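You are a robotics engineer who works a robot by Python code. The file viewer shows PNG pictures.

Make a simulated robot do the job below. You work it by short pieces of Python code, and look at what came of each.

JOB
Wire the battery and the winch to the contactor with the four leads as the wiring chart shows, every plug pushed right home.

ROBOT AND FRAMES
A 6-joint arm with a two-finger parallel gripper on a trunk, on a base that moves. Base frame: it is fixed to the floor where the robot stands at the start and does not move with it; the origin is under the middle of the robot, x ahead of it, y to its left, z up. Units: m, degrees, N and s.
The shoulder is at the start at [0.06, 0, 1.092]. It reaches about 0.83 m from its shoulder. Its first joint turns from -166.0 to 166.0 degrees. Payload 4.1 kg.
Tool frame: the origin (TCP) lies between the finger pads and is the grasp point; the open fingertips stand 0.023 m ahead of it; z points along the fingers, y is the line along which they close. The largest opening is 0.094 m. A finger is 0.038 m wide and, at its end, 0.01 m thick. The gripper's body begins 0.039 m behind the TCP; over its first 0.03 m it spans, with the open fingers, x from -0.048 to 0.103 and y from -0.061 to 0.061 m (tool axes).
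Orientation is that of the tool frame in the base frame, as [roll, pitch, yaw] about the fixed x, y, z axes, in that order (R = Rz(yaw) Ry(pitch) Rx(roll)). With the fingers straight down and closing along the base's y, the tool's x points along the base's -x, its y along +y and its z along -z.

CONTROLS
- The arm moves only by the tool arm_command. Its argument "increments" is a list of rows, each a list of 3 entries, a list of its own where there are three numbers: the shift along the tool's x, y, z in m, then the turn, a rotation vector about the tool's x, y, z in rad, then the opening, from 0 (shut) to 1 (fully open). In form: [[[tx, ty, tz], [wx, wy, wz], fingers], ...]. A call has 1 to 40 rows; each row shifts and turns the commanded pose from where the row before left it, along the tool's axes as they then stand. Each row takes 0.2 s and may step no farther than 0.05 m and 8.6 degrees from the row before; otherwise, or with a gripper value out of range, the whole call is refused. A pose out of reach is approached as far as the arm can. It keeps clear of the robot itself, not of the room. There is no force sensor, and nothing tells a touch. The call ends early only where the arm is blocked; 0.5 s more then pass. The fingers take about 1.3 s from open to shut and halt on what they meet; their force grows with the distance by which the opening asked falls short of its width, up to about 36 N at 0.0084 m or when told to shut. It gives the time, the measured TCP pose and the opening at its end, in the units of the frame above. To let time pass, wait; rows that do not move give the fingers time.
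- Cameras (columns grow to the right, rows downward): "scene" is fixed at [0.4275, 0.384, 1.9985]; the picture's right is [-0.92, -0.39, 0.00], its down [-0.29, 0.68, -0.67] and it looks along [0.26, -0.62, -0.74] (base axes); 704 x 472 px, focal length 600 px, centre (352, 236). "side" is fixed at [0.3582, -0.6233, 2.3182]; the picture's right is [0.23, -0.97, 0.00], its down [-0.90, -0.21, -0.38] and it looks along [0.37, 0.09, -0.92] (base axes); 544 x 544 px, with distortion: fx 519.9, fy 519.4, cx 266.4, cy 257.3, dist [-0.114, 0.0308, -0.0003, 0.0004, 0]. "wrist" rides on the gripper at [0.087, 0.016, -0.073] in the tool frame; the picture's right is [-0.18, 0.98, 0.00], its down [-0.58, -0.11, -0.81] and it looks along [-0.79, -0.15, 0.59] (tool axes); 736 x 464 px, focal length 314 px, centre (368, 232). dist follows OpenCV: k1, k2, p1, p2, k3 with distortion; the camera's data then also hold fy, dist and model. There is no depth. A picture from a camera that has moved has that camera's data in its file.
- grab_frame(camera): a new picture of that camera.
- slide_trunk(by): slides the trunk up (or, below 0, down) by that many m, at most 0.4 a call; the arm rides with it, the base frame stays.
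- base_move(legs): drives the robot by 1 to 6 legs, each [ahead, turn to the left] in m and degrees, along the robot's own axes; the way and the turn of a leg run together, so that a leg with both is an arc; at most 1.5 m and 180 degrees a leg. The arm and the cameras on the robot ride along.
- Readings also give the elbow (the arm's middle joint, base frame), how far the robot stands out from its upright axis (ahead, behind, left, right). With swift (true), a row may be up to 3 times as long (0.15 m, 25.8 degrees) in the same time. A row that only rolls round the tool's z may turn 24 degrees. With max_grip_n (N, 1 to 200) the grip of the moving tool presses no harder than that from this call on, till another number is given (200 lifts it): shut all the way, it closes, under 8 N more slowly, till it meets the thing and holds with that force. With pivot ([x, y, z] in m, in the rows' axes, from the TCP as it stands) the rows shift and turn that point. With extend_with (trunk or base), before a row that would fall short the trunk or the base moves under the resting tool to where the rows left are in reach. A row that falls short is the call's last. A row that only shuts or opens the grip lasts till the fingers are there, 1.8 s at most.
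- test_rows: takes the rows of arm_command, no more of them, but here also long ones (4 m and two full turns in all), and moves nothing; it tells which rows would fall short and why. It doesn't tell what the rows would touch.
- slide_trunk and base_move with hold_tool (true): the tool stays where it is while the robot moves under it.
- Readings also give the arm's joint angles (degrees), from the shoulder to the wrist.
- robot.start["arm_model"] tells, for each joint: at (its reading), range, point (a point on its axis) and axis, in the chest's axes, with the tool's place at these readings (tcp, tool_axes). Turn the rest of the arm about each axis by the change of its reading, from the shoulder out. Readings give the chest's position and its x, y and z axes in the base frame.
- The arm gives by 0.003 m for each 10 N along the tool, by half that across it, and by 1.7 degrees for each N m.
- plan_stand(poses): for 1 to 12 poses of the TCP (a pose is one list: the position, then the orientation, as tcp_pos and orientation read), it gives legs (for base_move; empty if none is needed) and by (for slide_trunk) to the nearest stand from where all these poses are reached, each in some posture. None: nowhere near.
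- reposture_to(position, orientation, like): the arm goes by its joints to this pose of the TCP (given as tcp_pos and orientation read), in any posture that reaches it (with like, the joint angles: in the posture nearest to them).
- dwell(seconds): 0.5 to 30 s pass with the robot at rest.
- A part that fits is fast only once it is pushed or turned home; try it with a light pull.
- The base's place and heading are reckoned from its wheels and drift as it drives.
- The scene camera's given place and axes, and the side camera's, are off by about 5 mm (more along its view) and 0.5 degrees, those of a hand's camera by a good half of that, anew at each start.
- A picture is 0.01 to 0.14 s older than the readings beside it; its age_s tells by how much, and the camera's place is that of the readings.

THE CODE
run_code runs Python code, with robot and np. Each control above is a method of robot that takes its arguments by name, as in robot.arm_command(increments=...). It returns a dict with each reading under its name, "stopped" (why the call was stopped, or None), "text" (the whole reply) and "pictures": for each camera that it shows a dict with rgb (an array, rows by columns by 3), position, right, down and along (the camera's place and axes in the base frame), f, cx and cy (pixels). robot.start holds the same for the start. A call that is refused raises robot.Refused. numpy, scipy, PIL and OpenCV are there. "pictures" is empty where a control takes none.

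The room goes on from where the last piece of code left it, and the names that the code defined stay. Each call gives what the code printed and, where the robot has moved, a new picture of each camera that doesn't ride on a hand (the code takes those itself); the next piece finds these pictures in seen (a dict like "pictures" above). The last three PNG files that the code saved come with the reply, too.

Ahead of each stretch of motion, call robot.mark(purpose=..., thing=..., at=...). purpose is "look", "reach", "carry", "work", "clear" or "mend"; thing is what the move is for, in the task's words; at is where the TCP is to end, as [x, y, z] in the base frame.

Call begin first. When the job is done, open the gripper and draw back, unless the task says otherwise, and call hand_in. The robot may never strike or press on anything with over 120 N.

Request:
begin()

```text
The code runs in /workdir/runs/start0.
time: 0.0
tcp_pos: [-0.0515, -0.354, 1.2136]
orientation: [-179.9, -0.1, -179.9]
gripper_width: 0.0942
joint angles: [107.5, -0.5, 0.0, 99.0, 0.0, 81.5, -107.5]
elbow: [0.0483, -0.0302, 1.4026]
trunk travel left (down, up): [-0.522, 0.068]
robot x, y, heading: [-0.0012, -0.0038, -0.1]
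stands out: [0.255, 0.255, 0.268, 0.416]
chest position: [-0.0003, 0.0005, 1.0921]
chest axes: [[1.0, 0.0, 0.0001], [0.0, 1.0, 0.0], [-0.0001, 0.0, 1.0]]
at 0 s; pictures: scene, side
```

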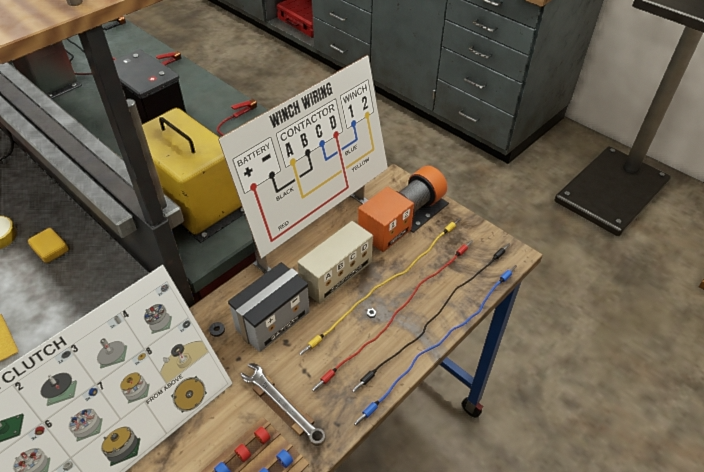

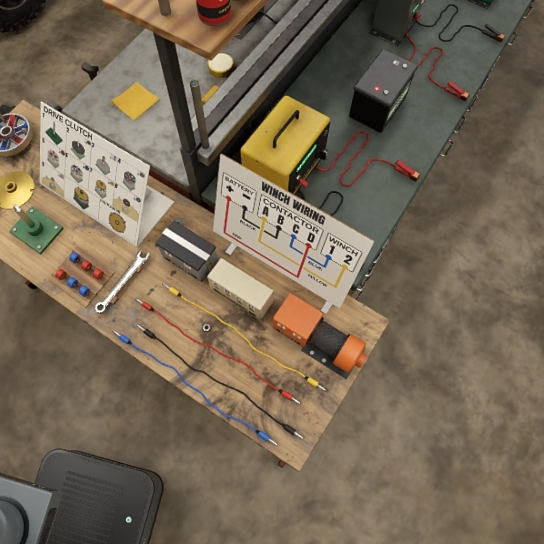

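```python
import numpy as np, cv2, pprint
from PIL import Image
st=robot.start
for k,v in st.items():
    if k=='pictures':
        for n,p in v.items():
            print(n,{a:b for a,b in p.items() if a!='rgb'})
    else: print(k,v)
def crop(img,box,s,name):
    x0,y0,x1,y1=box
    c=cv2.resize(img[y0:y1,x0:x1],None,fx=s,fy=s,interpolation=cv2.INTER_CUBIC)
    Image.fromarray(c).save(name)
crop(st['pictures']['scene']['rgb'],(200,40,560,440),3,'a.png')
crop(st['pictures']['side']['rgb'],(90,140,400,480),3.5,'b.png')
w=robot.grab_frame(camera='wrist')
print({a:b for a,b in w['pictures']['wrist'].items() if a!='rgb'})
Image.fromarray(w['pictures']['wrist']['rgb']).save('w.png')
```

```text
stopped None
text time: 0.0
tcp_pos: [-0.0515, -0.354, 1.2136]
orientation: [-179.9, -0.1, -179.9]
gripper_width: 0.0942
joint angles: [107.5, -0.5, 0.0, 99.0, 0.0, 81.5, -107.5]
elbow: [0.0483, -0.0302, 1.4026]
trunk travel left (down, up): [-0.522, 0.068]
robot x, y, heading: [-0.0012, -0.0038, -0.1]
stands out: [0.255, 0.255, 0.268, 0.416]
chest position: [-0.0003, 0.0005, 1.0921]
chest axes: [[1.0, 0.0, 0.0001], [0.0, 1.0, 0.0], [-0.0001, 0.0, 1.0]]
time 0.0
tcp_pos [-0.0515, -0.354, 1.2136]
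orientation [-179.9, -0.1, -179.9]
gripper_width 0.0942
joint angles [107.5, -0.5, 0.0, 99.0, 0.0, 81.5, -107.5]
elbow [0.0483, -0.0302, 1.4026]
trunk travel left (down, up) [-0.522, 0.068]
robot x, y, heading [-0.0012, -0.0038, -0.1]
stands out [0.255, 0.255, 0.268, 0.416]
chest position [-0.0003, 0.0005, 1.0921]
chest axes [[1.0, 0.0, 0.0001], [0.0, 1.0, 0.0], [-0.0001, 0.0, 1.0]]
scene {'position': array([0.4275, 0.384 , 1.9985]), 'right': array([-0.9195, -0.393 ,  0.    ]), 'down': array([-0.2904,  0.6795, -0.6737]), 'along': array([ 0.2648, -0.6195, -0.739 ]), 'f': 600.1, 'cx': 352.0, 'cy': 236.0, 'age_s': 0.111}
wrist {'position': array([-0.1384, -0.3391,  1.2864]), 'right': array([ 1.825e-01,  9.832e-01, -2.000e-04]), 'down': array([ 0.5818, -0.1078,  0.8061]), 'along': array([ 0.7926, -0.1473, -0.5918]), 'f': 314.3, 'cx': 368.0, 'cy': 232.0, 'age_s': 0.129}
side {'position': array([ 0.3582, -0.6233,  2.3182]), 'right': array([ 0.2273, -0.9738,  0.    ]), 'down': array([-0.8994, -0.2099, -0.3834]), 'along': array([ 0.3733,  0.0871, -0.9236]), 'f': 519.9, 'cx': 266.4, 'cy': 257.3, 'fy': 519.4, 'dist': array([-0.114 ,  0.0308, -0.0003,  0.0004,  0.    ]), 'model': 'radial', 'age_s': 0.104}
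arm_model {'at': [107.45, -0.5, 0.0, 98.96, 0.0, 81.54, -107.48], 'range': [[-164.0, 164.0], [-84.0, 118.0], [0.0, 0.0], [2.0, 147.0], [-164.0, 164.0], [-115.0, 115.0], [-172.0, 172.0]], 'point': [[0.0601, 0.0, -0.1608], [0.0601, 0.0, 0.0001], [0.0603, 0.0008, 0.0937], [0.05, -0.0319, 0.3125], [0.0165, -0.1387, 0.3325], [-0.0515, -0.3549, 0.2988], [-0.0515, -0.3549, 0.2288]], 'axis': [[-0.0001, 0.0, -1.0], [0.954, -0.2999, -0.0001], [0.0, 0.0, 0.0], [0.954, -0.2999, -0.0001], [-0.2966, -0.9436, -0.1471], [0.954, -0.2999, -0.0001], [-0.0001, 0.0, -1.0]], 'slides': [False, False, False, False, False, False, False], 'tcp': [-0.0515, -0.3549, 0.1218], 'tool_axes': [[-1.0, -0.0005, 0.0001], [-0.0005, 1.0, 0.0], [-0.0001, 0.0, -1.0]]}
{'position': array([-0.1384, -0.3391,  1.2864]), 'right': array([ 1.825e-01,  9.832e-01, -2.000e-04]), 'down': array([ 0.5818, -0.1078,  0.8061]), 'along': array([ 0.7926, -0.1473, -0.5918]), 'f': 314.3, 'cx': 368.0, 'cy': 232.0, 'age_s': 0.129}
at 0 s; pictures: a.png, b.png, w.png
```

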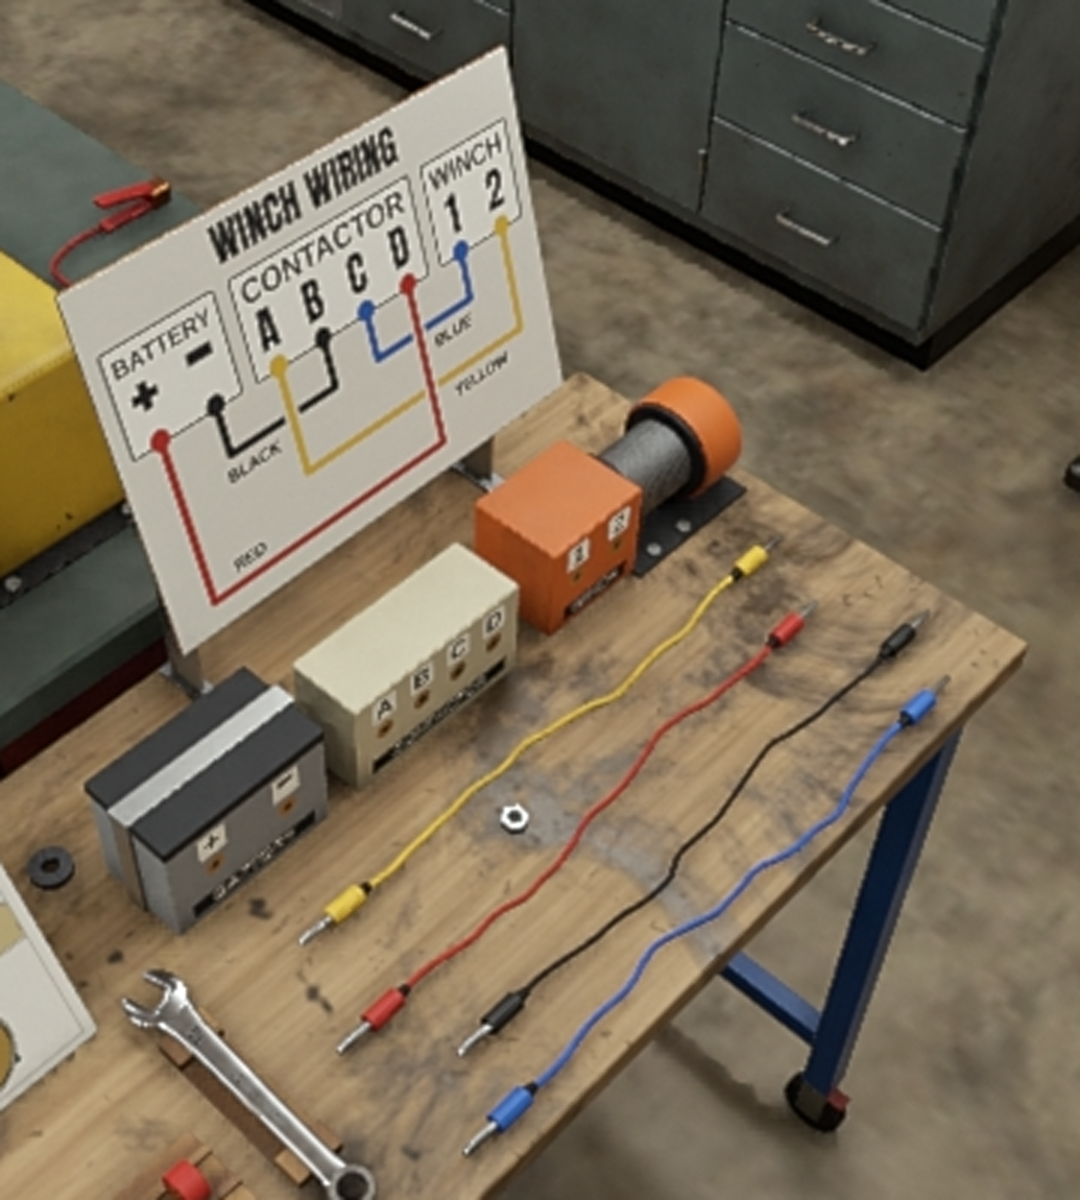

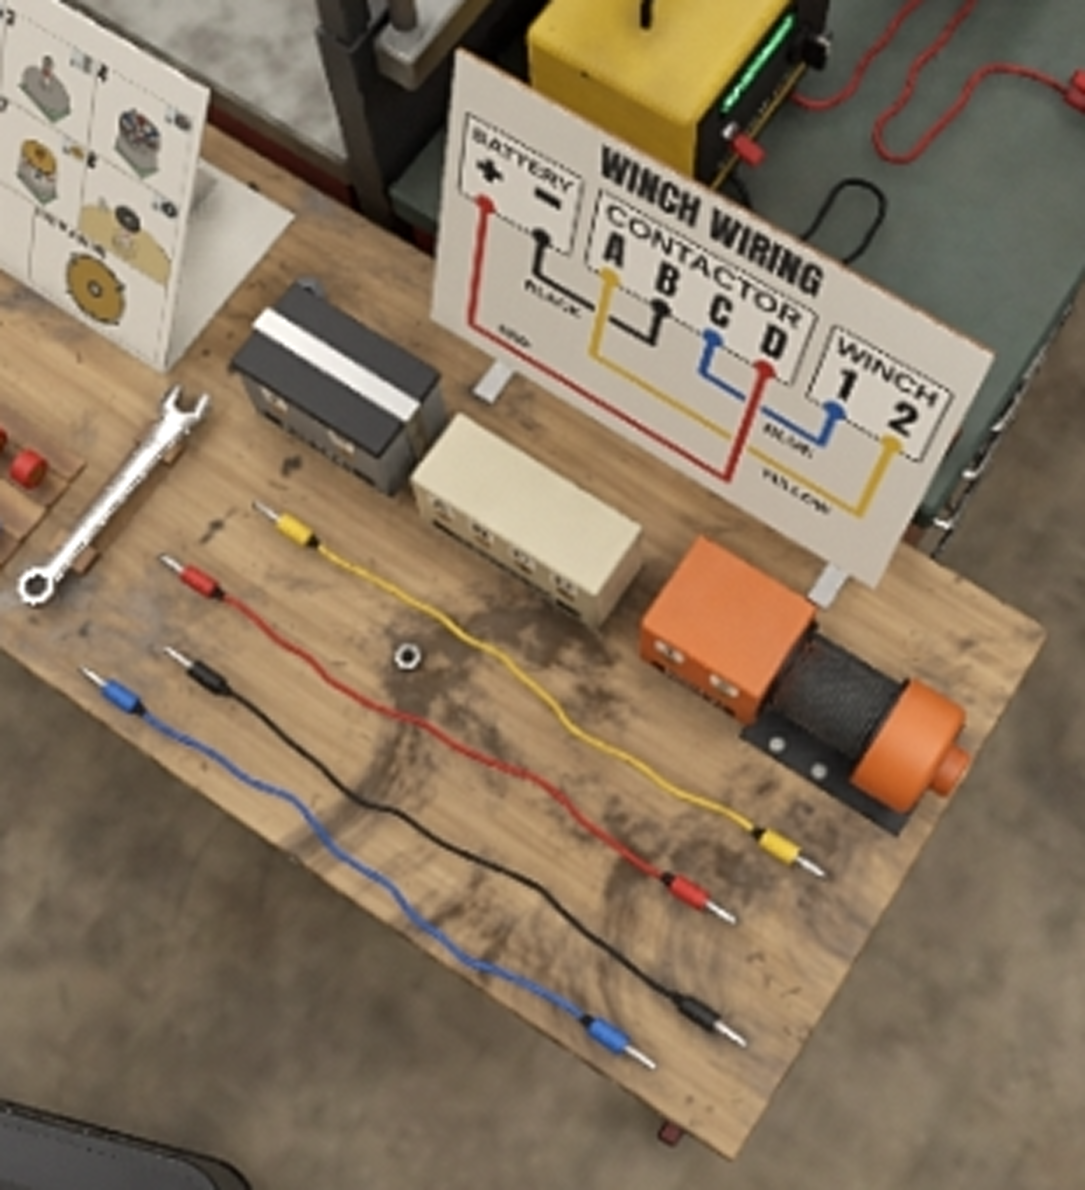

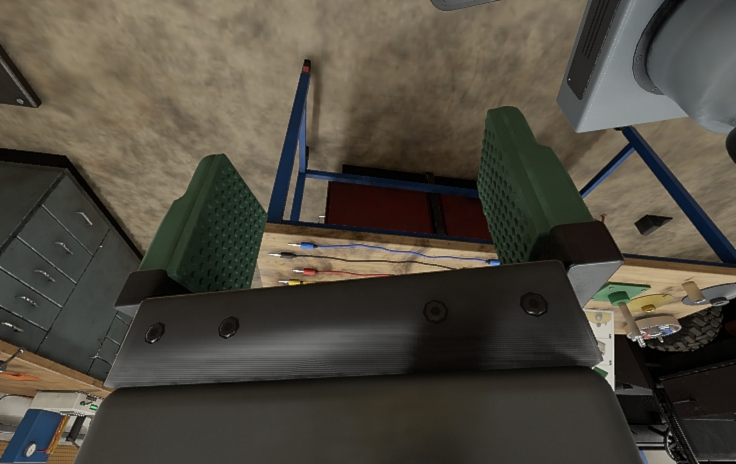

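```python
S0=st['pictures']['scene']; D0=st['pictures']['side']
def gridcrop(img,box,s,name,step=10):
    x0,y0,x1,y1=box
    c=cv2.resize(img[y0:y1,x0:x1],None,fx=s,fy=s,interpolation=cv2.INTER_CUBIC).copy()
    for x in range((x0//step+1)*step,x1,step):
        X=int((x-x0+0.5)*s); cv2.line(c,(X,0),(X,8),(0,255,255),1); cv2.putText(c,str(x),(X-12,20),0,0.35,(0,255,255),1)
    for y in range((y0//step+1)*step,y1,step):
        Y=int((y-y0+0.5)*s); cv2.line(c,(0,Y),(8,Y),(0,255,255),1); cv2.putText(c,str(y),(10,Y+4),0,0.35,(0,255,255),1)
    Image.fromarray(c).save(name)
gridcrop(S0['rgb'],(220,250,400,430),6,'a.png')
gridcrop(S0['rgb'],(340,150,550,310),6,'b.png')
gridcrop(D0['rgb'],(100,210,290,360),6,'c.png')
```

```text
at 0 s; pictures: a.png, b.png, c.png
```

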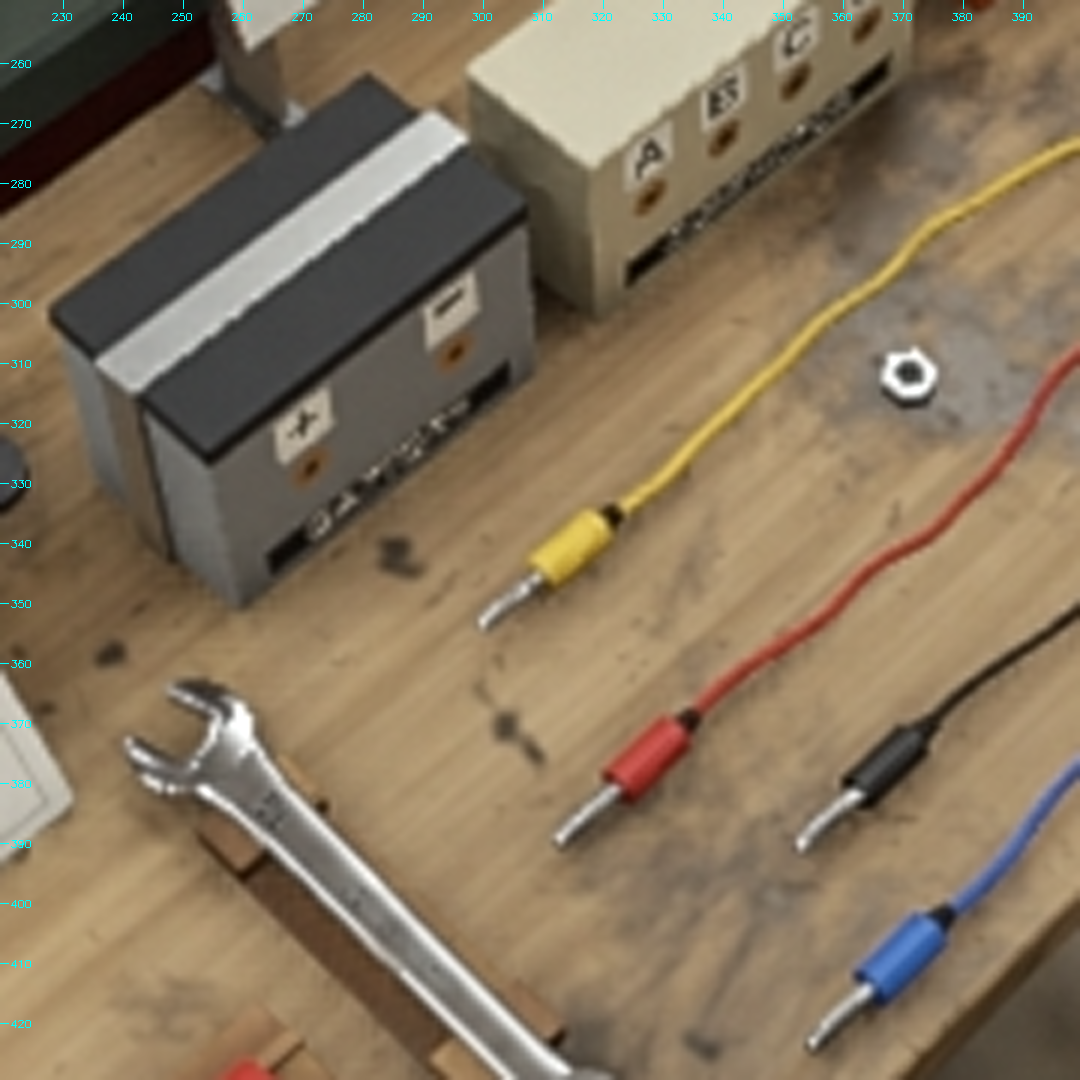

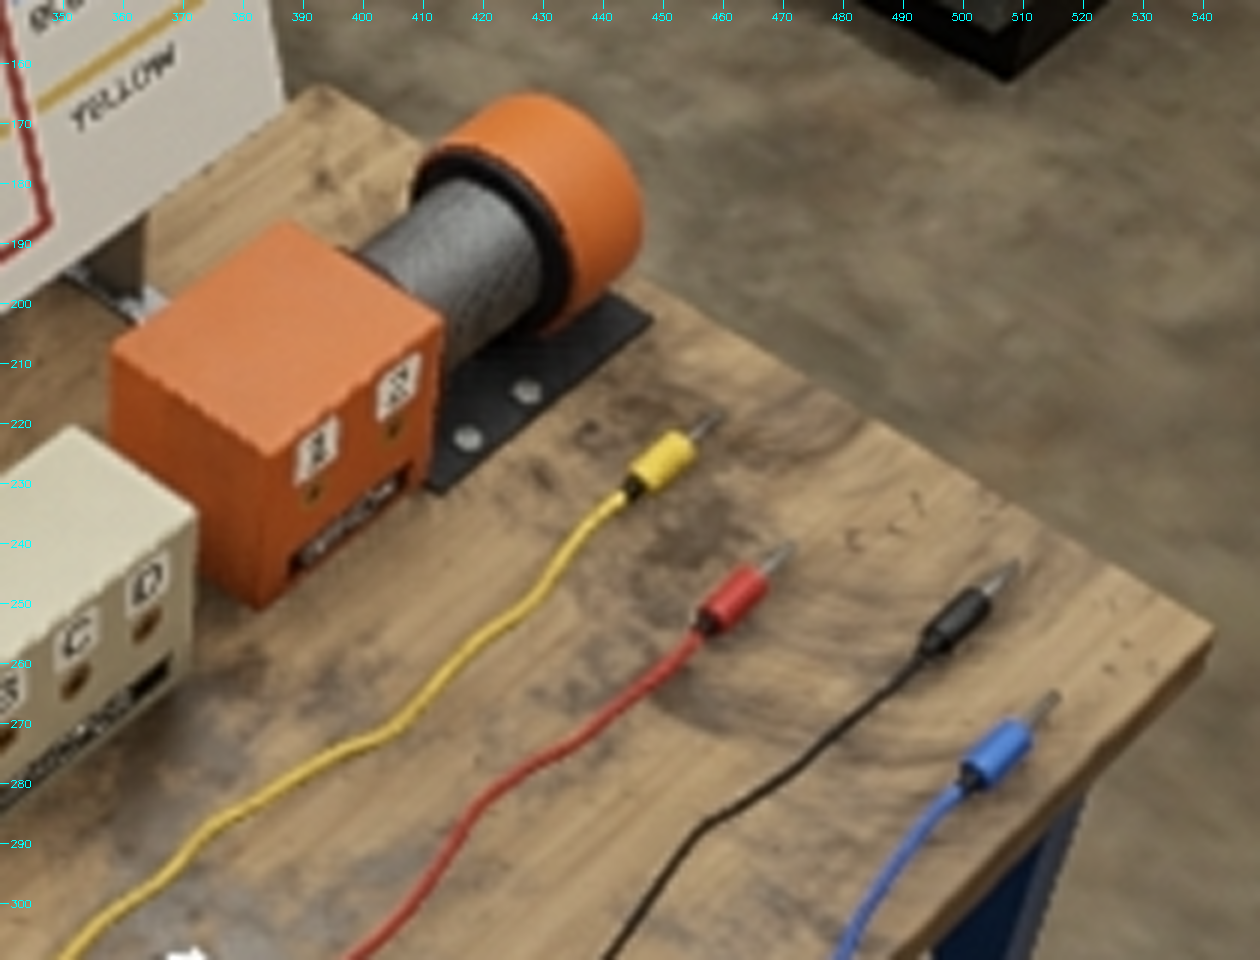

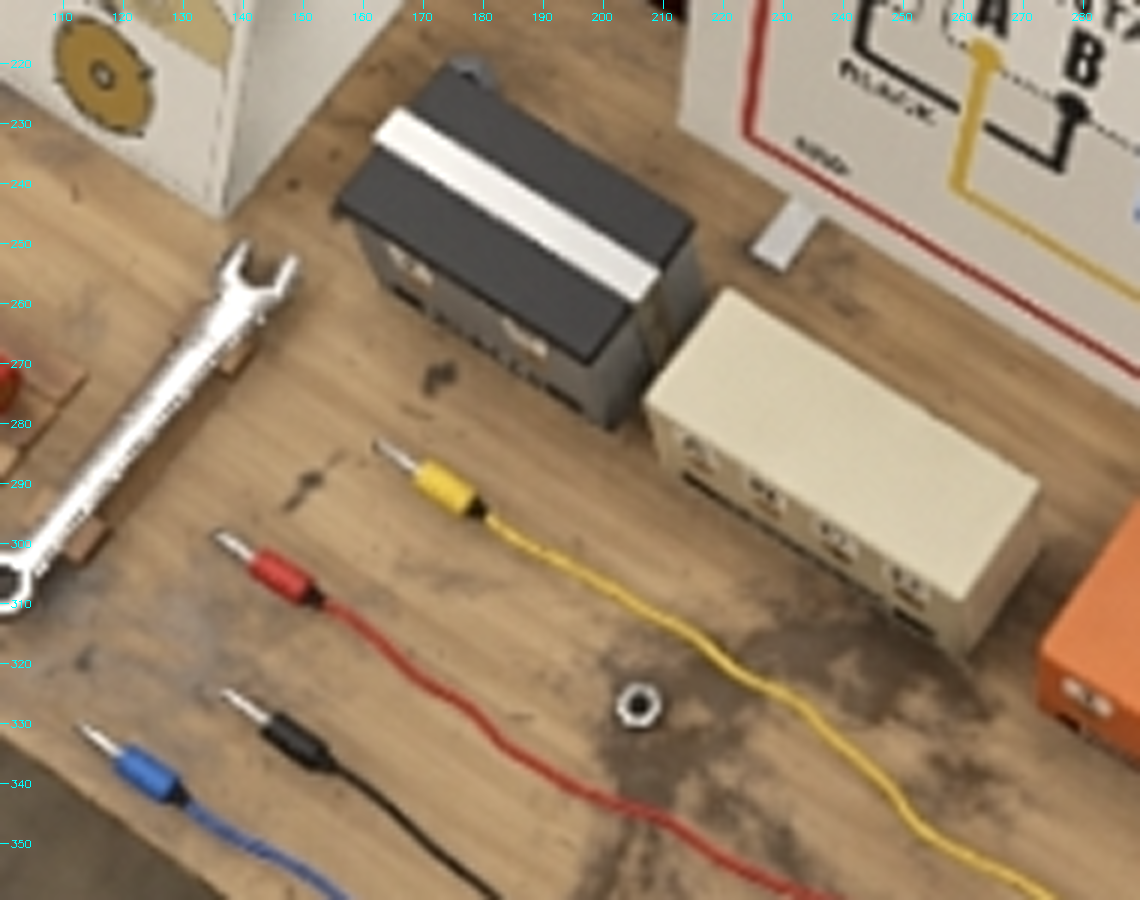

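```python
gridcrop(D0['rgb'],(230,280,400,480),6,'c.png')
```

```text
at 0 s; pictures: c.png
```

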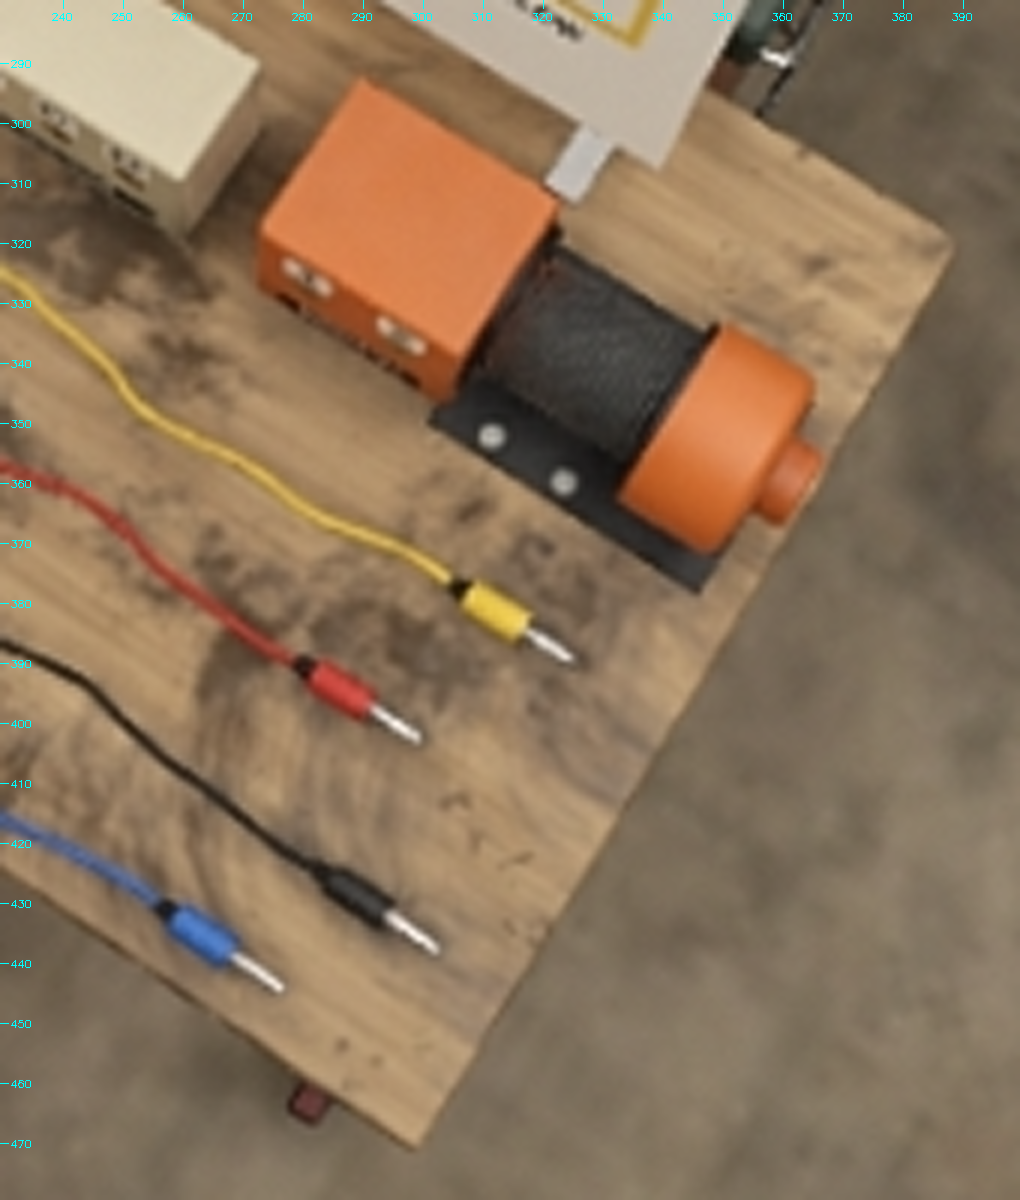

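```python
def camR(c): return np.array([c['right'],c['down'],c['along']],float)
def Kof(c): return np.array([[c['f'],0,c['cx']],[0,c.get('fy',c['f']),c['cy']],[0,0,1.]])
def ray(c,uv):
    uv=np.array(uv,float)
    if 'dist' in c and c['dist'] is not None:
        n=cv2.undistortPoints(uv.reshape(1,1,2),Kof(c),np.array(c['dist'],float)).ravel()
    else: n=np.array([(uv[0]-c['cx'])/c['f'],(uv[1]-c['cy'])/c['f']])
    d=camR(c).T@np.array([n[0],n[1],1]); return np.array(c['position'],float),d/np.linalg.norm(d)
def proj(c,P):
    P=np.atleast_2d(P); q=(P-np.array(c['position']))@camR(c).T
    x=q[:,0]/q[:,2]; y=q[:,1]/q[:,2]
    if 'dist' in c and c['dist'] is not None:
        k1,k2,p1,p2,k3=c['dist']; r2=x*x+y*y; f=1+k1*r2+k2*r2**2+k3*r2**3
        x,y=x*f+2*p1*x*y+p2*(r2+2*x*x), y*f+p1*(r2+2*y*y)+2*p2*x*y
    return np.stack([c['f']*x+c['cx'],c.get('fy',c['f'])*y+c['cy']],1).squeeze()
def tri(obs):
    A=np.zeros((3,3)); b=np.zeros(3); rs=[ray(c,uv) for c,uv in obs]
    for o,d in rs:
        M=np.eye(3)-np.outer(d,d); A+=M; b+=M@o
    P=np.linalg.solve(A,b)
    return P,[np.linalg.norm(np.cross(P-o,d)) for o,d in rs]
def onz(c,uv,z):
    o,d=ray(c,uv); return o+d*(z-o[2])/d[2]
def px(o,p,s=6): return (o[0]+p[0]/s-0.5,o[1]+p[1]/s-0.5)
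A=(220,250);B=(340,150);C=(100,210);E=(230,280)
pts={
'yL_tip':(px(A,(482,627)),px(C,(376,443))),
'yL_c':(px(A,(571,547)),px(C,(444,487))),
'yL_tail':(px(A,(611,517)),px(C,(477,509))),
'rL_tip':(px(A,(557,842)),px(C,(217,536))),
'rL_c':(px(A,(647,759)),px(C,(281,575))),
'rL_tail':(px(A,(688,720)),px(C,(315,598))),
'kL_tip':(px(A,(799,850)),px(C,(224,693))),
'kL_c':(px(A,(887,767)),px(C,(293,741))),
'bL_tip':(px(A,(810,1047)),px(C,(82,729))),
'bL_c':(px(A,(901,957)),px(C,(146,773))),
'bL_tail':(px(A,(941,917)),px(C,(178,794))),
'yR_tip':(px(B,(717,414)),px(E,(575,660))),
'yR_c':(px(B,(664,461)),px(E,(496,611))),
'yR_tail':(px(B,(634,488)),px(E,(459,588))),
'rR_tip':(px(B,(791,544)),px(E,(422,741))),
'rR_c':(px(B,(735,596)),px(E,(340,689))),
'rR_tail':(px(B,(706,626)),px(E,(303,666))),
'kR_tip':(px(B,(1016,565)),px(E,(439,951))),
'kR_c':(px(B,(958,619)),px(E,(358,897))),
'bR_tip':(px(B,(1057,693)),px(E,(283,989))),
'bR_c':(px(B,(999,751)),px(E,(203,936))),
'bR_tail':(px(B,(970,779)),px(E,(165,910))),
'nut':(px(A,(909,373)),px(C,(639,705))),
'bat_tfl':(px(A,(208,455)),px(C,(339,203))),
'bat_tfr':(px(A,(527,203)),px(C,(590,357))),
'bat_tbr':(px(A,(368,73)),px(C,(694,222))),
'bat_bfr':(px(A,(535,373)),px(C,(609,428))),
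'con_tfl':(px(A,(592,168)),px(C,(645,398))),
'con_tbl':(px(A,(467,72)),px(C,(727,288))),
'con_tfr':(px(B,(197,513)),px(C,(960,598))),
'con_tbr':(px(B,(73,425)),px(C,(1039,485))),
'win_tfl':(px(B,(268,455)),px(E,(261,232))),
'win_tfr':(px(B,(444,321)),px(E,(459,354))),
'win_tbl':(px(B,(111,348)),px(E,(361,78))),
'win_tbr':(px(B,(287,220)),px(E,(558,203))),
'bolt1':(px(B,(468,438)),px(E,(491,436))),
'bolt2':(px(B,(527,391)),px(E,(564,482))),
'tab_fr':(px(B,(1214,628)),px(E,(416,1149))),
'tab_br':(px(B,(320,86)),px(E,(954,243))),
'sA':(px(A,(650,198)),px(C,(702,467))),
'sB':(px(A,(724,138)),px(C,(771,508))),
'sC':(px(A,(795,81)),px(C,(841,552))),
'sD':(px(B,(146,626)),px(C,(911,596))),
}
P3={}
for k,(a,b) in pts.items():
    P,e=tri([(S0,a),(D0,b)]); P3[k]=P; print(k,P.round(4),np.round(e[0]*2000,1))
```

```text
yL_tip [ 0.7971 -0.2027  0.8658] 8.1
yL_c [ 0.7813 -0.2436  0.8696] 7.4
yL_tail [ 0.7743 -0.2623  0.8675] 6.7
rL_tip [ 0.7351 -0.1386  0.8611] 11.1
rL_c [ 0.7203 -0.1777  0.866 ] 7.7
rL_tail [ 0.7133 -0.1976  0.8657] 8.1
kL_tip [ 0.6579 -0.1681  0.8628] 8.3
kL_c [ 0.6422 -0.2088  0.8645] 7.2
bL_tip [ 0.626  -0.105   0.8597] 10.3
bL_c [ 0.6106 -0.1444  0.8648] 7.8
bL_tail [ 0.604  -0.163   0.8654] 6.9
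yR_tip [ 0.5988 -0.7345  0.8641] 2.2
yR_c [ 0.6116 -0.6943  0.8682] 1.4
yR_tail [ 0.6188 -0.6756  0.8664] 2.0
rR_tip [ 0.5478 -0.6734  0.8634] 3.4
rR_c [ 0.5614 -0.6319  0.8678] 2.6
rR_tail [ 0.568  -0.6131  0.8656] 2.6
kR_tip [ 0.458  -0.7002  0.8624] 2.1
kR_c [ 0.4731 -0.6598  0.8637] 2.5
bR_tip [ 0.4263 -0.6358  0.8644] 2.3
bR_c [ 0.4408 -0.5959  0.8651] 2.7
bR_tail [ 0.448  -0.5768  0.8657] 2.9
nut [ 0.6977 -0.3664  0.8659] 6.8
bat_tfl [ 0.8811 -0.1761  0.9625] 8.9
bat_tfr [ 0.83   -0.3164  0.964 ] 5.1
bat_tbr [ 0.9084 -0.3458  0.9668] 8.7
bat_bfr [ 0.8312 -0.3129  0.8617] 5.2
con_tfl [ 0.8184 -0.3455  0.9566] 4.6
con_tbl [ 0.881  -0.3684  0.9568] 5.0
con_tfr [ 0.7567 -0.5113  0.9561] 2.9
con_tbr [ 0.8184 -0.5342  0.958 ] 5.1
win_tfl [ 0.7418 -0.5527  0.9545] 5.0
win_tfr [ 0.7042 -0.6513  0.9559] 0.7
win_tbl [ 0.8223 -0.5813  0.9572] 3.7
win_tbr [ 0.7837 -0.681   0.9575] 3.1
bolt1 [ 0.6931 -0.6758  0.8661] 3.6
bolt2 [ 0.679  -0.7136  0.8657] 2.9
tab_fr [ 0.3734 -0.7085  0.8513] 2.8
tab_br [ 0.8374 -0.8775  0.8579] 2.2
sA [ 0.8073 -0.3723  0.9116] 7.4
sB [ 0.7938 -0.4098  0.9123] 5.8
sC [ 0.7803 -0.4475  0.9116] 5.5
sD [ 0.7661 -0.4849  0.9115] 4.3
at 0 s; pictures: none, as the robot has not moved
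```

```python
from scipy.spatial.transform import Rotation as Rot
W0=w['pictures']['wrist']
gridcrop(W0['rgb'],(100,130,290,330),5,'a.png')
gridcrop(W0['rgb'],(460,90,640,310),5,'b.png')
d=P3['con_tfl']-P3['con_tfr']; print(np.degrees(np.arctan2(d[1],d[0]))-90)
d=P3['bat_tfl']-P3['win_tfr']; print(np.degrees(np.arctan2(d[1],d[0]))-90)
d=P3['tab_br']-P3['tab_fr']; print(np.degrees(np.arctan2(d[1],d[0])))
th=np.radians(-20.2); n=np.array([np.cos(th),np.sin(th),0]); t=np.array([-np.sin(th),np.cos(th),0])
for k,P in P3.items(): print(k,round(P@n,3),round(P@t,3),round(P[2],3))
# sockets by plane
def onplane(c,uv,nn,dd):
    o,d=ray(c,uv); return o+d*(dd-o@nn)/(d@nn)
for k,uv in dict(p=px(A,(311,468)),m=px(A,(455,353)),A=px(A,(650,198)),D=px(B,(146,626)),w1=px(B,(315,493)),w2=px(B,(393,429))).items():
    P=onplane(S0,uv,n,0.886); print(k,round(P@t,3),round(P[2],3))
for uv in [(130,471),(220,330),(260,375)]: pass
print('front edge', [ (round(onz(D0,uv,0.858)@n,3),round(onz(D0,uv,0.858)@t,3)) for uv in [(100,332),(0,268),(230,424),(299,471)]])
print('wrench',[ (round(onz(D0,uv,0.87)@n,3),round(onz(D0,uv,0.87)@t,3)) for uv in [(148,252),(140,250),(101,306),(115,300)]])
print('chart',[tri([(S0,a),(D0,b)])[0].round(3) for a,b in [((219,138),(220.5,154)),((367,56),(374,241)),((261,257),(213,230)),((387,168),(340,307))]])
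```

```text
-20.40656407861576
-20.42517002493277
-20.01871191787652
yL_tip 0.818 0.085 0.866
yL_c 0.817 0.041 0.87
yL_tail 0.817 0.021 0.867
rL_tip 0.738 0.124 0.861
rL_c 0.737 0.082 0.866
rL_tail 0.738 0.061 0.866
kL_tip 0.676 0.069 0.863
kL_c 0.675 0.026 0.865
bL_tip 0.624 0.118 0.86
bL_c 0.623 0.075 0.865
bL_tail 0.623 0.056 0.865
yR_tip 0.816 -0.483 0.864
yR_c 0.814 -0.44 0.868
yR_tail 0.814 -0.42 0.866
rR_tip 0.747 -0.443 0.863
rR_c 0.745 -0.399 0.868
rR_tail 0.745 -0.379 0.866
kR_tip 0.672 -0.499 0.862
kR_c 0.672 -0.456 0.864
bR_tip 0.62 -0.449 0.864
bR_c 0.619 -0.407 0.865
bR_tail 0.62 -0.387 0.866
nut 0.781 -0.103 0.866
bat_tfl 0.888 0.139 0.963
bat_tfr 0.888 -0.01 0.964
bat_tbr 0.972 -0.011 0.967
bat_bfr 0.888 -0.007 0.862
con_tfl 0.887 -0.042 0.957
con_tbl 0.954 -0.042 0.957
con_tfr 0.887 -0.219 0.956
con_tbr 0.952 -0.219 0.958
win_tfl 0.887 -0.263 0.954
win_tfr 0.886 -0.368 0.956
win_tbl 0.972 -0.262 0.957
win_tbr 0.971 -0.369 0.957
bolt1 0.884 -0.395 0.866
bolt2 0.884 -0.435 0.866
tab_fr 0.595 -0.536 0.851
tab_br 1.089 -0.534 0.858
sA 0.886 -0.071 0.912
sB 0.887 -0.111 0.912
sC 0.887 -0.151 0.912
sD 0.886 -0.191 0.912
p 0.104 0.922
m 0.035 0.921
A -0.066 0.919
D -0.187 0.916
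w1 -0.29 0.913
w2 -0.34 0.913
front edge [(np.float64(0.595), np.float64(0.147)), (np.float64(0.572), np.float64(0.544)), (np.float64(0.594), np.float64(-0.315)), (np.float64(0.594), np.float64(-0.536))]
wrench [(np.float64(0.87), np.float64(0.18)), (np.float64(0.861), np.float64(0.205)), (np.float64(0.657), np.float64(0.19)), (np.float64(0.694), np.float64(0.167))]
chart [array([ 1.019, -0.357,  1.273]), array([ 0.875, -0.749,  1.269]), array([ 0.949, -0.33 ,  0.983]), array([ 0.803, -0.723,  0.979])]
at 0 s; pictures: a.png, b.png
```

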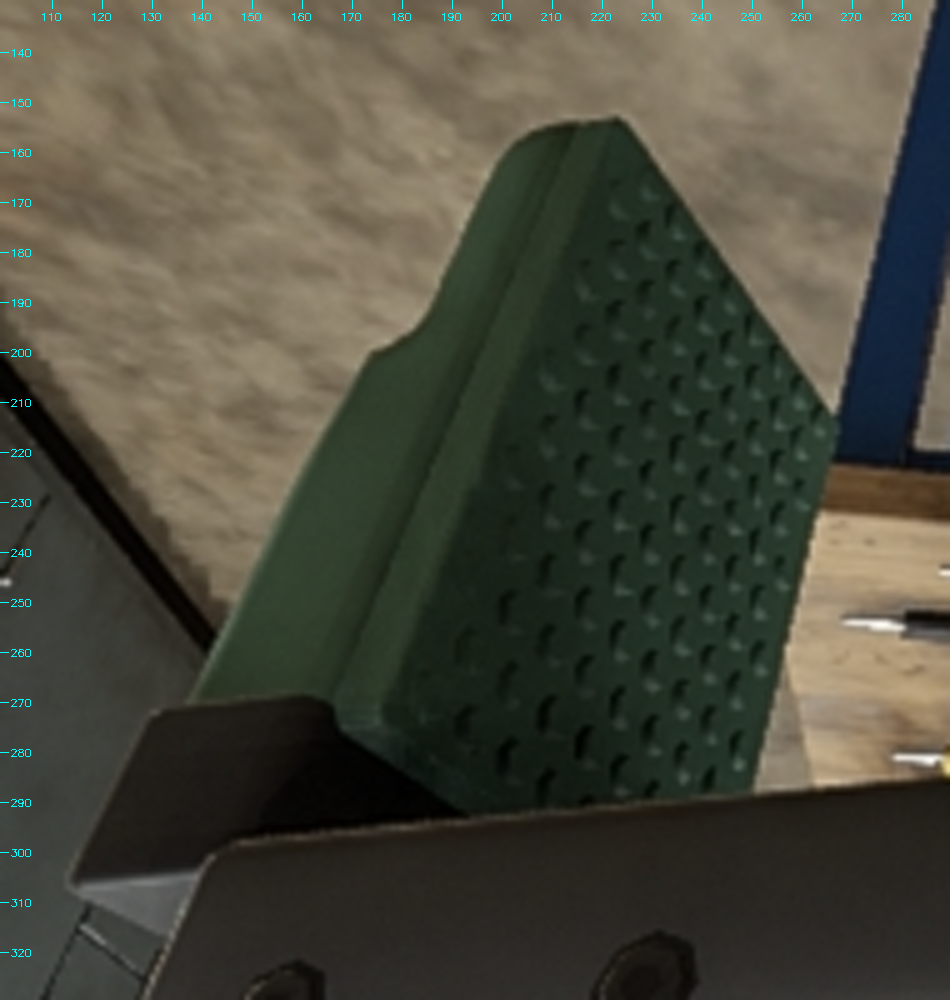

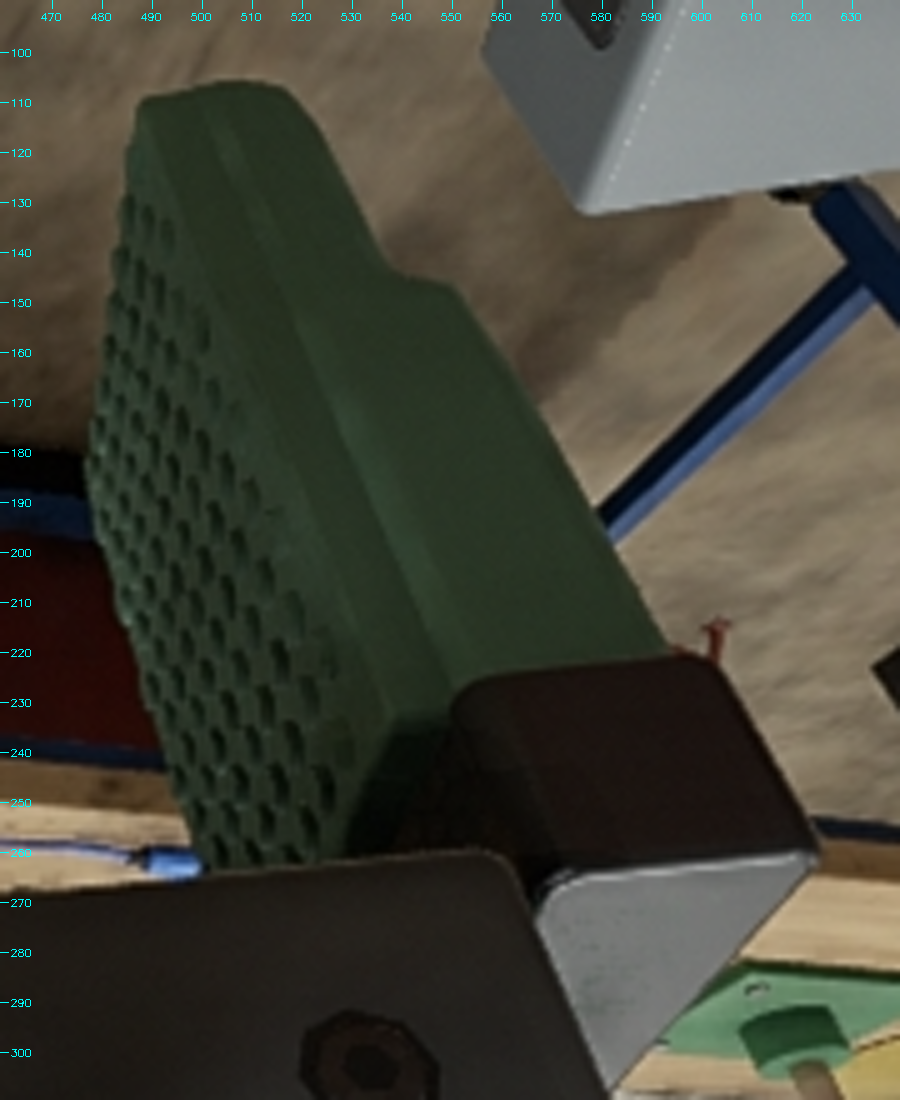

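```python
def Rof(o): return Rot.from_euler('xyz',o,degrees=True).as_matrix()
R0=Rof(st['orientation']); p0=np.array(st['tcp_pos'])
camT=dict(position=R0.T@(W0['position']-p0),right=R0.T@W0['right'],down=R0.T@W0['down'],along=R0.T@W0['along'],f=W0['f'],cx=W0['cx'],cy=W0['cy'])
print(camT)
Y=np.array([0,1.,0])
for nm,uv,y in [('Ltip near',px((100,130),(620,118),5),-0.0471),('Ltip far',px((100,130),(838,420),5),-0.0471),('L base near',px((100,130),(382,722),5),-0.0471),('L far edge',px((100,130),(753,792),5),-0.0471),
   ('Rtip near',px((460,90),(138,103),5),0.0471),('Rtip far',px((460,90),(85,465),5),0.0471),('R base near',px((460,90),(390,715),5),0.0471),('R far edge',px((460,90),(203,865),5),0.0471)]:
    print(nm,onplane(camT,uv,Y,y).round(4))
X=np.array([1.,0,0])
for uv in [(290,88),(390,270),(455,290),(668,645),(700,655),(818,858)]:
    print('R outer',onplane(camT,px((460,90),uv,5),X,0.0175).round(4))
def UV(u,v,z): return u*n+v*t+np.array([0,0,z])
def toolR(heading,tilt=0):
    # pin direction = heading (deg, base frame); tool -x along the pin; fingers lean toward the pin by tilt
    h=np.radians(heading); a=np.radians(tilt)
    d=np.array([np.cos(h),np.sin(h),0]); dn=np.array([0,0,-1.])
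    z=np.cos(a)*dn+np.sin(a)*d; x=-(np.cos(a)*d-np.sin(a)*dn)
    return np.stack([x,np.cross(z,x),z],1)
def eul(R): return Rot.from_matrix(R).as_euler('xyz',degrees=True)
H=-20.3
poses=[]
for u,v,z,h in [(0.817,0.035,0.885,90),(0.623,0.07,0.885,90),(0.814,-0.435,0.885,-90),(0.62,-0.40,0.885,-90),(0.86,0.10,0.93,0),(0.86,-0.34,0.93,0),(0.8,0.1,1.1,0),(0.8,-0.35,1.1,0)]:
    poses.append([*UV(u,v,z).round(4).tolist(),*eul(toolR(H+h,10)).round(1).tolist()])
print(robot.plan_stand(poses=poses))
```

```text
{'position': array([ 0.08700079,  0.01492483, -0.07267443]), 'right': array([-0.1842158 ,  0.98287827, -0.00183697]), 'down': array([-0.58020317, -0.11022378, -0.80692273]), 'along': array([-0.79337338, -0.14765243,  0.5906748 ]), 'f': 314.3, 'cx': 368.0, 'cy': 232.0}
Ltip near [ 0.0259 -0.0471  0.0135]
Ltip far [-0.0081 -0.0471  0.0141]
L base near [ 0.0254 -0.0471 -0.0333]
L far edge [-0.0088 -0.0471 -0.0208]
Rtip near [0.0103 0.0471 0.0359]
Rtip far [-0.0309  0.0471  0.0377]
R base near [ 0.0118  0.0471 -0.0231]
R far edge [-0.0301  0.0471 -0.0081]
R outer [0.0175 0.0538 0.0246]
R outer [0.0175 0.0543 0.0052]
R outer [0.0175 0.0572 0.0026]
R outer [ 0.0175  0.0582 -0.0245]
R outer [ 0.0175  0.0594 -0.0253]
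R outer [ 0.0175  0.0595 -0.0368]
{'stopped': None, 'text': 'legs: [[0.0, -53.1], [0.375, 0.0], [0.0, 53.1]]\nby: 0.0', 'legs': [[0.0, -53.1], [0.375, 0.0], [0.0, 53.1]], 'by': 0.0, 'pictures': {}}
at 0 s; pictures: scene, side
```

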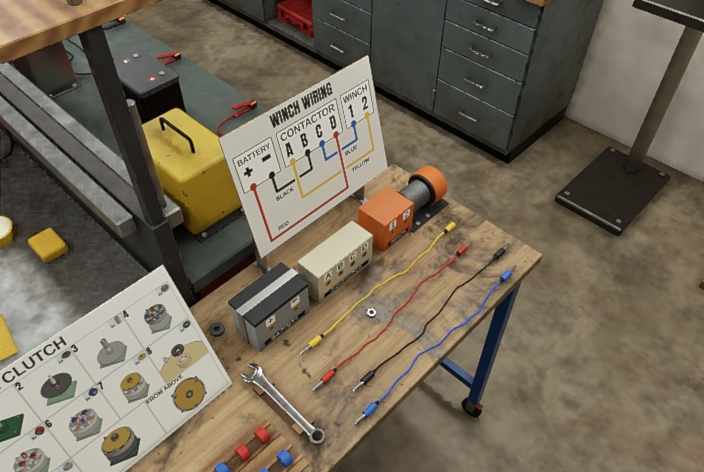

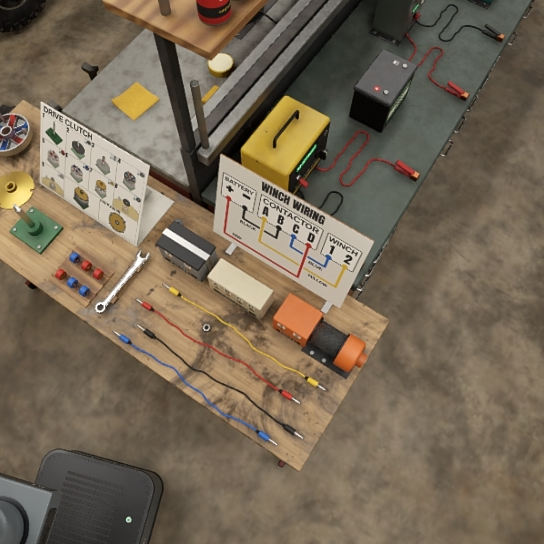

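```python
from scipy.optimize import fsolve, least_squares
th=np.radians(H); n=np.array([np.cos(th),np.sin(th),0]); t=np.array([-np.sin(th),np.cos(th),0])
def endp(legs):
    p=np.zeros(2); h=0
    for a,b in legs:
        b=np.radians(b); c=a if abs(b)<1e-9 else 2*a/b*np.sin(b/2)
        p=p+c*np.array([np.cos(h+b/2),np.sin(h+b/2)]); h+=b
    return p,np.degrees(h)
tg=UV(0.30,-0.16,0)[:2]
f=lambda q:endp([[0,q[0]],[q[1],0],[0.15,H-q[0]]])[0]-tg
q=fsolve(f,[-56,0.2]); legs=[[0,float(q[0])],[float(q[1]),0],[0.15,float(H-q[0])]]; print(legs,tg)
robot.mark(purpose='reach',thing='the leads on the bench',at=[*(tg+Rot.from_euler('z',H,degrees=True).apply(p0)[:2]).round(3).tolist(),1.214])
r=robot.base_move(legs=legs); print(r['text'])
w=robot.grab_frame(camera='wrist'); Image.fromarray(w['pictures']['wrist']['rgb']).save('w.png')
```

```text
[[0, -56.02336530104129], [0.19650456573064293, 0], [0.15, 35.723365301041284]] [ 0.22585698 -0.25414293]
time: 6.1
tcp_pos: [0.0876, -0.5756, 1.2131]
orientation: [180.0, -0.1, 162.3]
gripper_width: 0.0942
joint angles: [107.5, -0.5, 0.0, 99.0, 0.0, 81.5, -107.5]
elbow: [0.2817, -0.2964, 1.4049]
trunk travel left (down, up): [-0.522, 0.068]
robot x, y, heading: [0.2419, -0.2524, -17.6]
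stands out: [0.257, 0.261, 0.268, 0.416]
chest position: [0.2437, -0.2529, 1.0911]
chest axes: [[0.9525, -0.3046, 0.0002], [0.3046, 0.9525, 0.0], [-0.0002, 0.0, 1.0]]
at 6 s; pictures: scene, side, w.png
```

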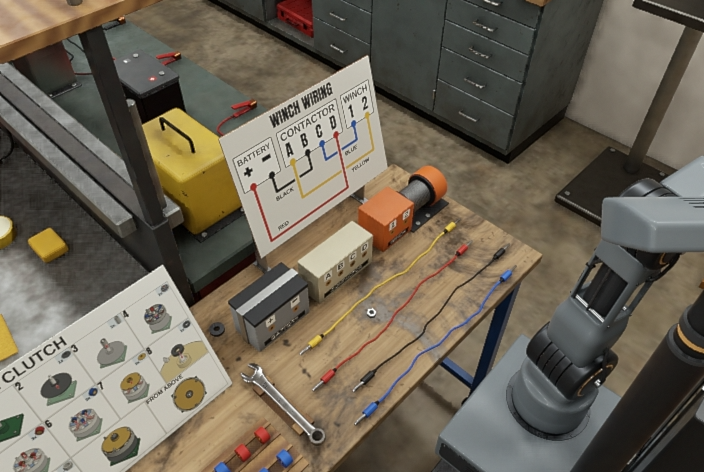

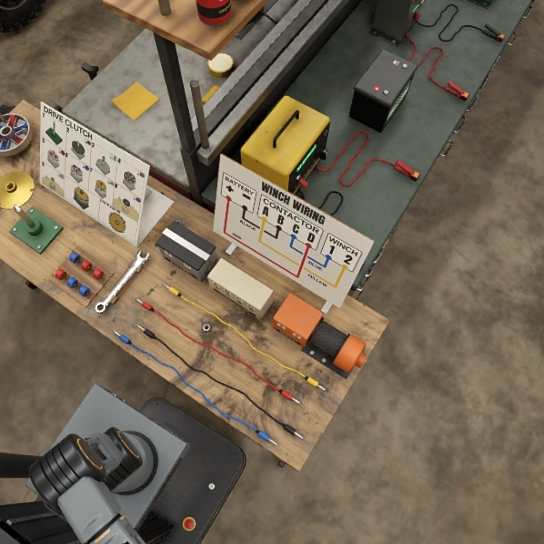

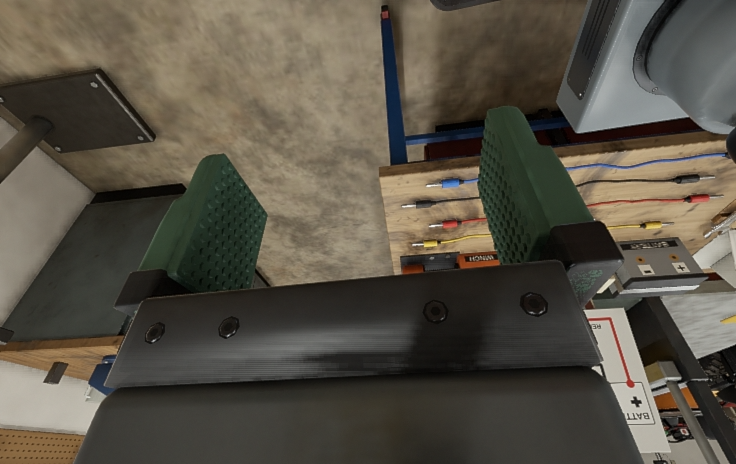

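```python
from scipy.interpolate import PchipInterpolator
import pickle,time
am=st['arm_model']
Ra=np.array(am['tool_axes']).T; U_,_,V_=np.linalg.svd(Ra); Ra=U_@V_
pa=np.array(am['tcp'])+np.array([0,0,1.092])
def orth(M):
    a,_,b=np.linalg.svd(M); return a@b
Rc0=Ra.T@orth(camR(W0).T); pc0=Ra.T@(W0['position']-pa)   # nominal camera in tool frame
print(pc0,Rc0.T.round(4))
def toolpose(c):
    Rw=orth(camR(c).T); R=Rw@Rc0.T; return np.array(c['position'])-R@pc0,R
def uvz(P): P=np.array(P); return np.stack([P@n,P@t,P[...,2]],-1)
shots=[]
def shot(tag='',save='w.png',scale=1.5):
    g=robot.grab_frame(camera='wrist'); c=dict(g['pictures']['wrist']); c['tag']=tag
    c['p'],c['R']=toolpose(c); c['cmd']=(cmd['p'].copy(),cmd['R'].copy()); c['width']=last['gripper_width']; shots.append(c)
    if save: Image.fromarray(cv2.resize(c['rgb'][::-1,::-1],None,fx=scale,fy=scale,interpolation=cv2.INTER_CUBIC)).save(save)
    dR=Rot.from_matrix(cmd['R'].T@c['R']).as_rotvec(degrees=True)
    print('shot',len(shots)-1,tag,'uvz',uvz(c['p']).round(4),'err mm',(1000*uvz(c['p']-cmd['p'])).round(2),'rot err',dR.round(2),'w',c['width'])
    return c
last=r
pp,RR=toolpose(w['pictures']['wrist']); print(pp,r['tcp_pos'],eul(RR))
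cmd=dict(p=pp.copy(),R=RR.copy(),g=1.0)
def TR(h,tilt=0,lean=0):
    return toolR(H+h,tilt)@Rot.from_euler('x',lean,degrees=True).as_matrix()
def mkrows(wps,vmax=0.04,wmax=8.0,ease=True,minrows=1):
    # wps: list of (p,R,g); smooth curve through them from the commanded pose
    ps=[cmd['p']]+[np.array(a[0],float) for a in wps]; Rs=[cmd['R']]+[a[1] for a in wps]; gs=[cmd['g']]+[a[2] for a in wps]
    Rm=Rs[len(Rs)//2]
    rv=[Rot.from_matrix(R@Rm.T).as_rotvec() for R in Rs]
    s=[0]
    for i in range(1,len(ps)):
        s.append(s[-1]+max(np.linalg.norm(ps[i]-ps[i-1])/vmax,np.degrees(np.linalg.norm(rv[i]-rv[i-1]))/wmax,1e-3))
    F=PchipInterpolator(s,np.c_[ps,rv,gs]) ; ss=np.linspace(0,s[-1],2001); Q=F(ss)
    c=np.maximum(np.linalg.norm(np.diff(Q[:,:3],axis=0),axis=1)/vmax,np.degrees(np.linalg.norm(np.diff(Q[:,3:6],axis=0),axis=1))/wmax)+1e-9
    c=np.r_[0,np.cumsum(c)]; T=c[-1]
    N=max(minrows,int(np.ceil(T+(1.3 if ease and T>1.5 else 0))))
    wts=np.ones(N)
    if ease and N>=3: wts[0]=0.55; wts[-1]=0.4
    if ease and N>=6: wts[-2]=0.8
    k=np.cumsum(wts)/wts.sum()*T
    Q=F(np.interp(k,c,ss)); rows=[]; p,R=cmd['p'],cmd['R']; out=[]
    for q in Q:
        R2=Rot.from_rotvec(q[3:6]).as_matrix()@Rm
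        rows.append([(R.T@(q[:3]-p)).tolist(),Rot.from_matrix(R.T@R2).as_rotvec().tolist(),float(np.clip(q[6],0,1))]); p,R=q[:3],R2; out.append((p,R))
    return rows,out
def send(rows,**kw):
    global last
    last=robot.arm_command(increments=rows,**kw)
    for a,b,g in rows:
        cmd['p']=cmd['p']+cmd['R']@np.array(a); cmd['R']=cmd['R']@Rot.from_rotvec(b).as_matrix(); cmd['g']=g
    print('t',last['time'],'rows',len(rows),'stopped',last['stopped'],'tcp',uvz(last['tcp_pos']).round(4),'w',last['gripper_width'],'q',last['joint angles'])
    if last['stopped']: print(last['text'])
    return last
def go(wps,vmax=0.04,wmax=8.0,test=True,minrows=1,**kw):
    rows,out=mkrows(wps,vmax,wmax,minrows=minrows)
    if test:
        tr=robot.test_rows(increments=rows); print('test:',tr['text'][:300])
    return send(rows,**kw)
print(uvz(cmd['p']))
rows,out=mkrows([(UV(0.63,-0.42,1.09),TR(-15),0.6)])
print(robot.test_rows(increments=rows))
```

```text
[ 0.08689935  0.01584345 -0.07259131] [[-1.830e-01  9.831e-01  2.000e-04]
 [-5.817e-01 -1.081e-01 -8.062e-01]
 [-7.925e-01 -1.477e-01  5.917e-01]]
[ 0.08618293 -0.57443434  1.21448567] [0.0876, -0.5756, 1.2131] [ 1.79957761e+02 -7.49092253e-03  1.62171711e+02]
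[ 0.28012177 -0.50885568  1.21448567]
{'stopped': None, 'text': 'every row is in reach', 'every row is in reach': '', 'pictures': {}}
at 6 s; pictures: scene, side
```

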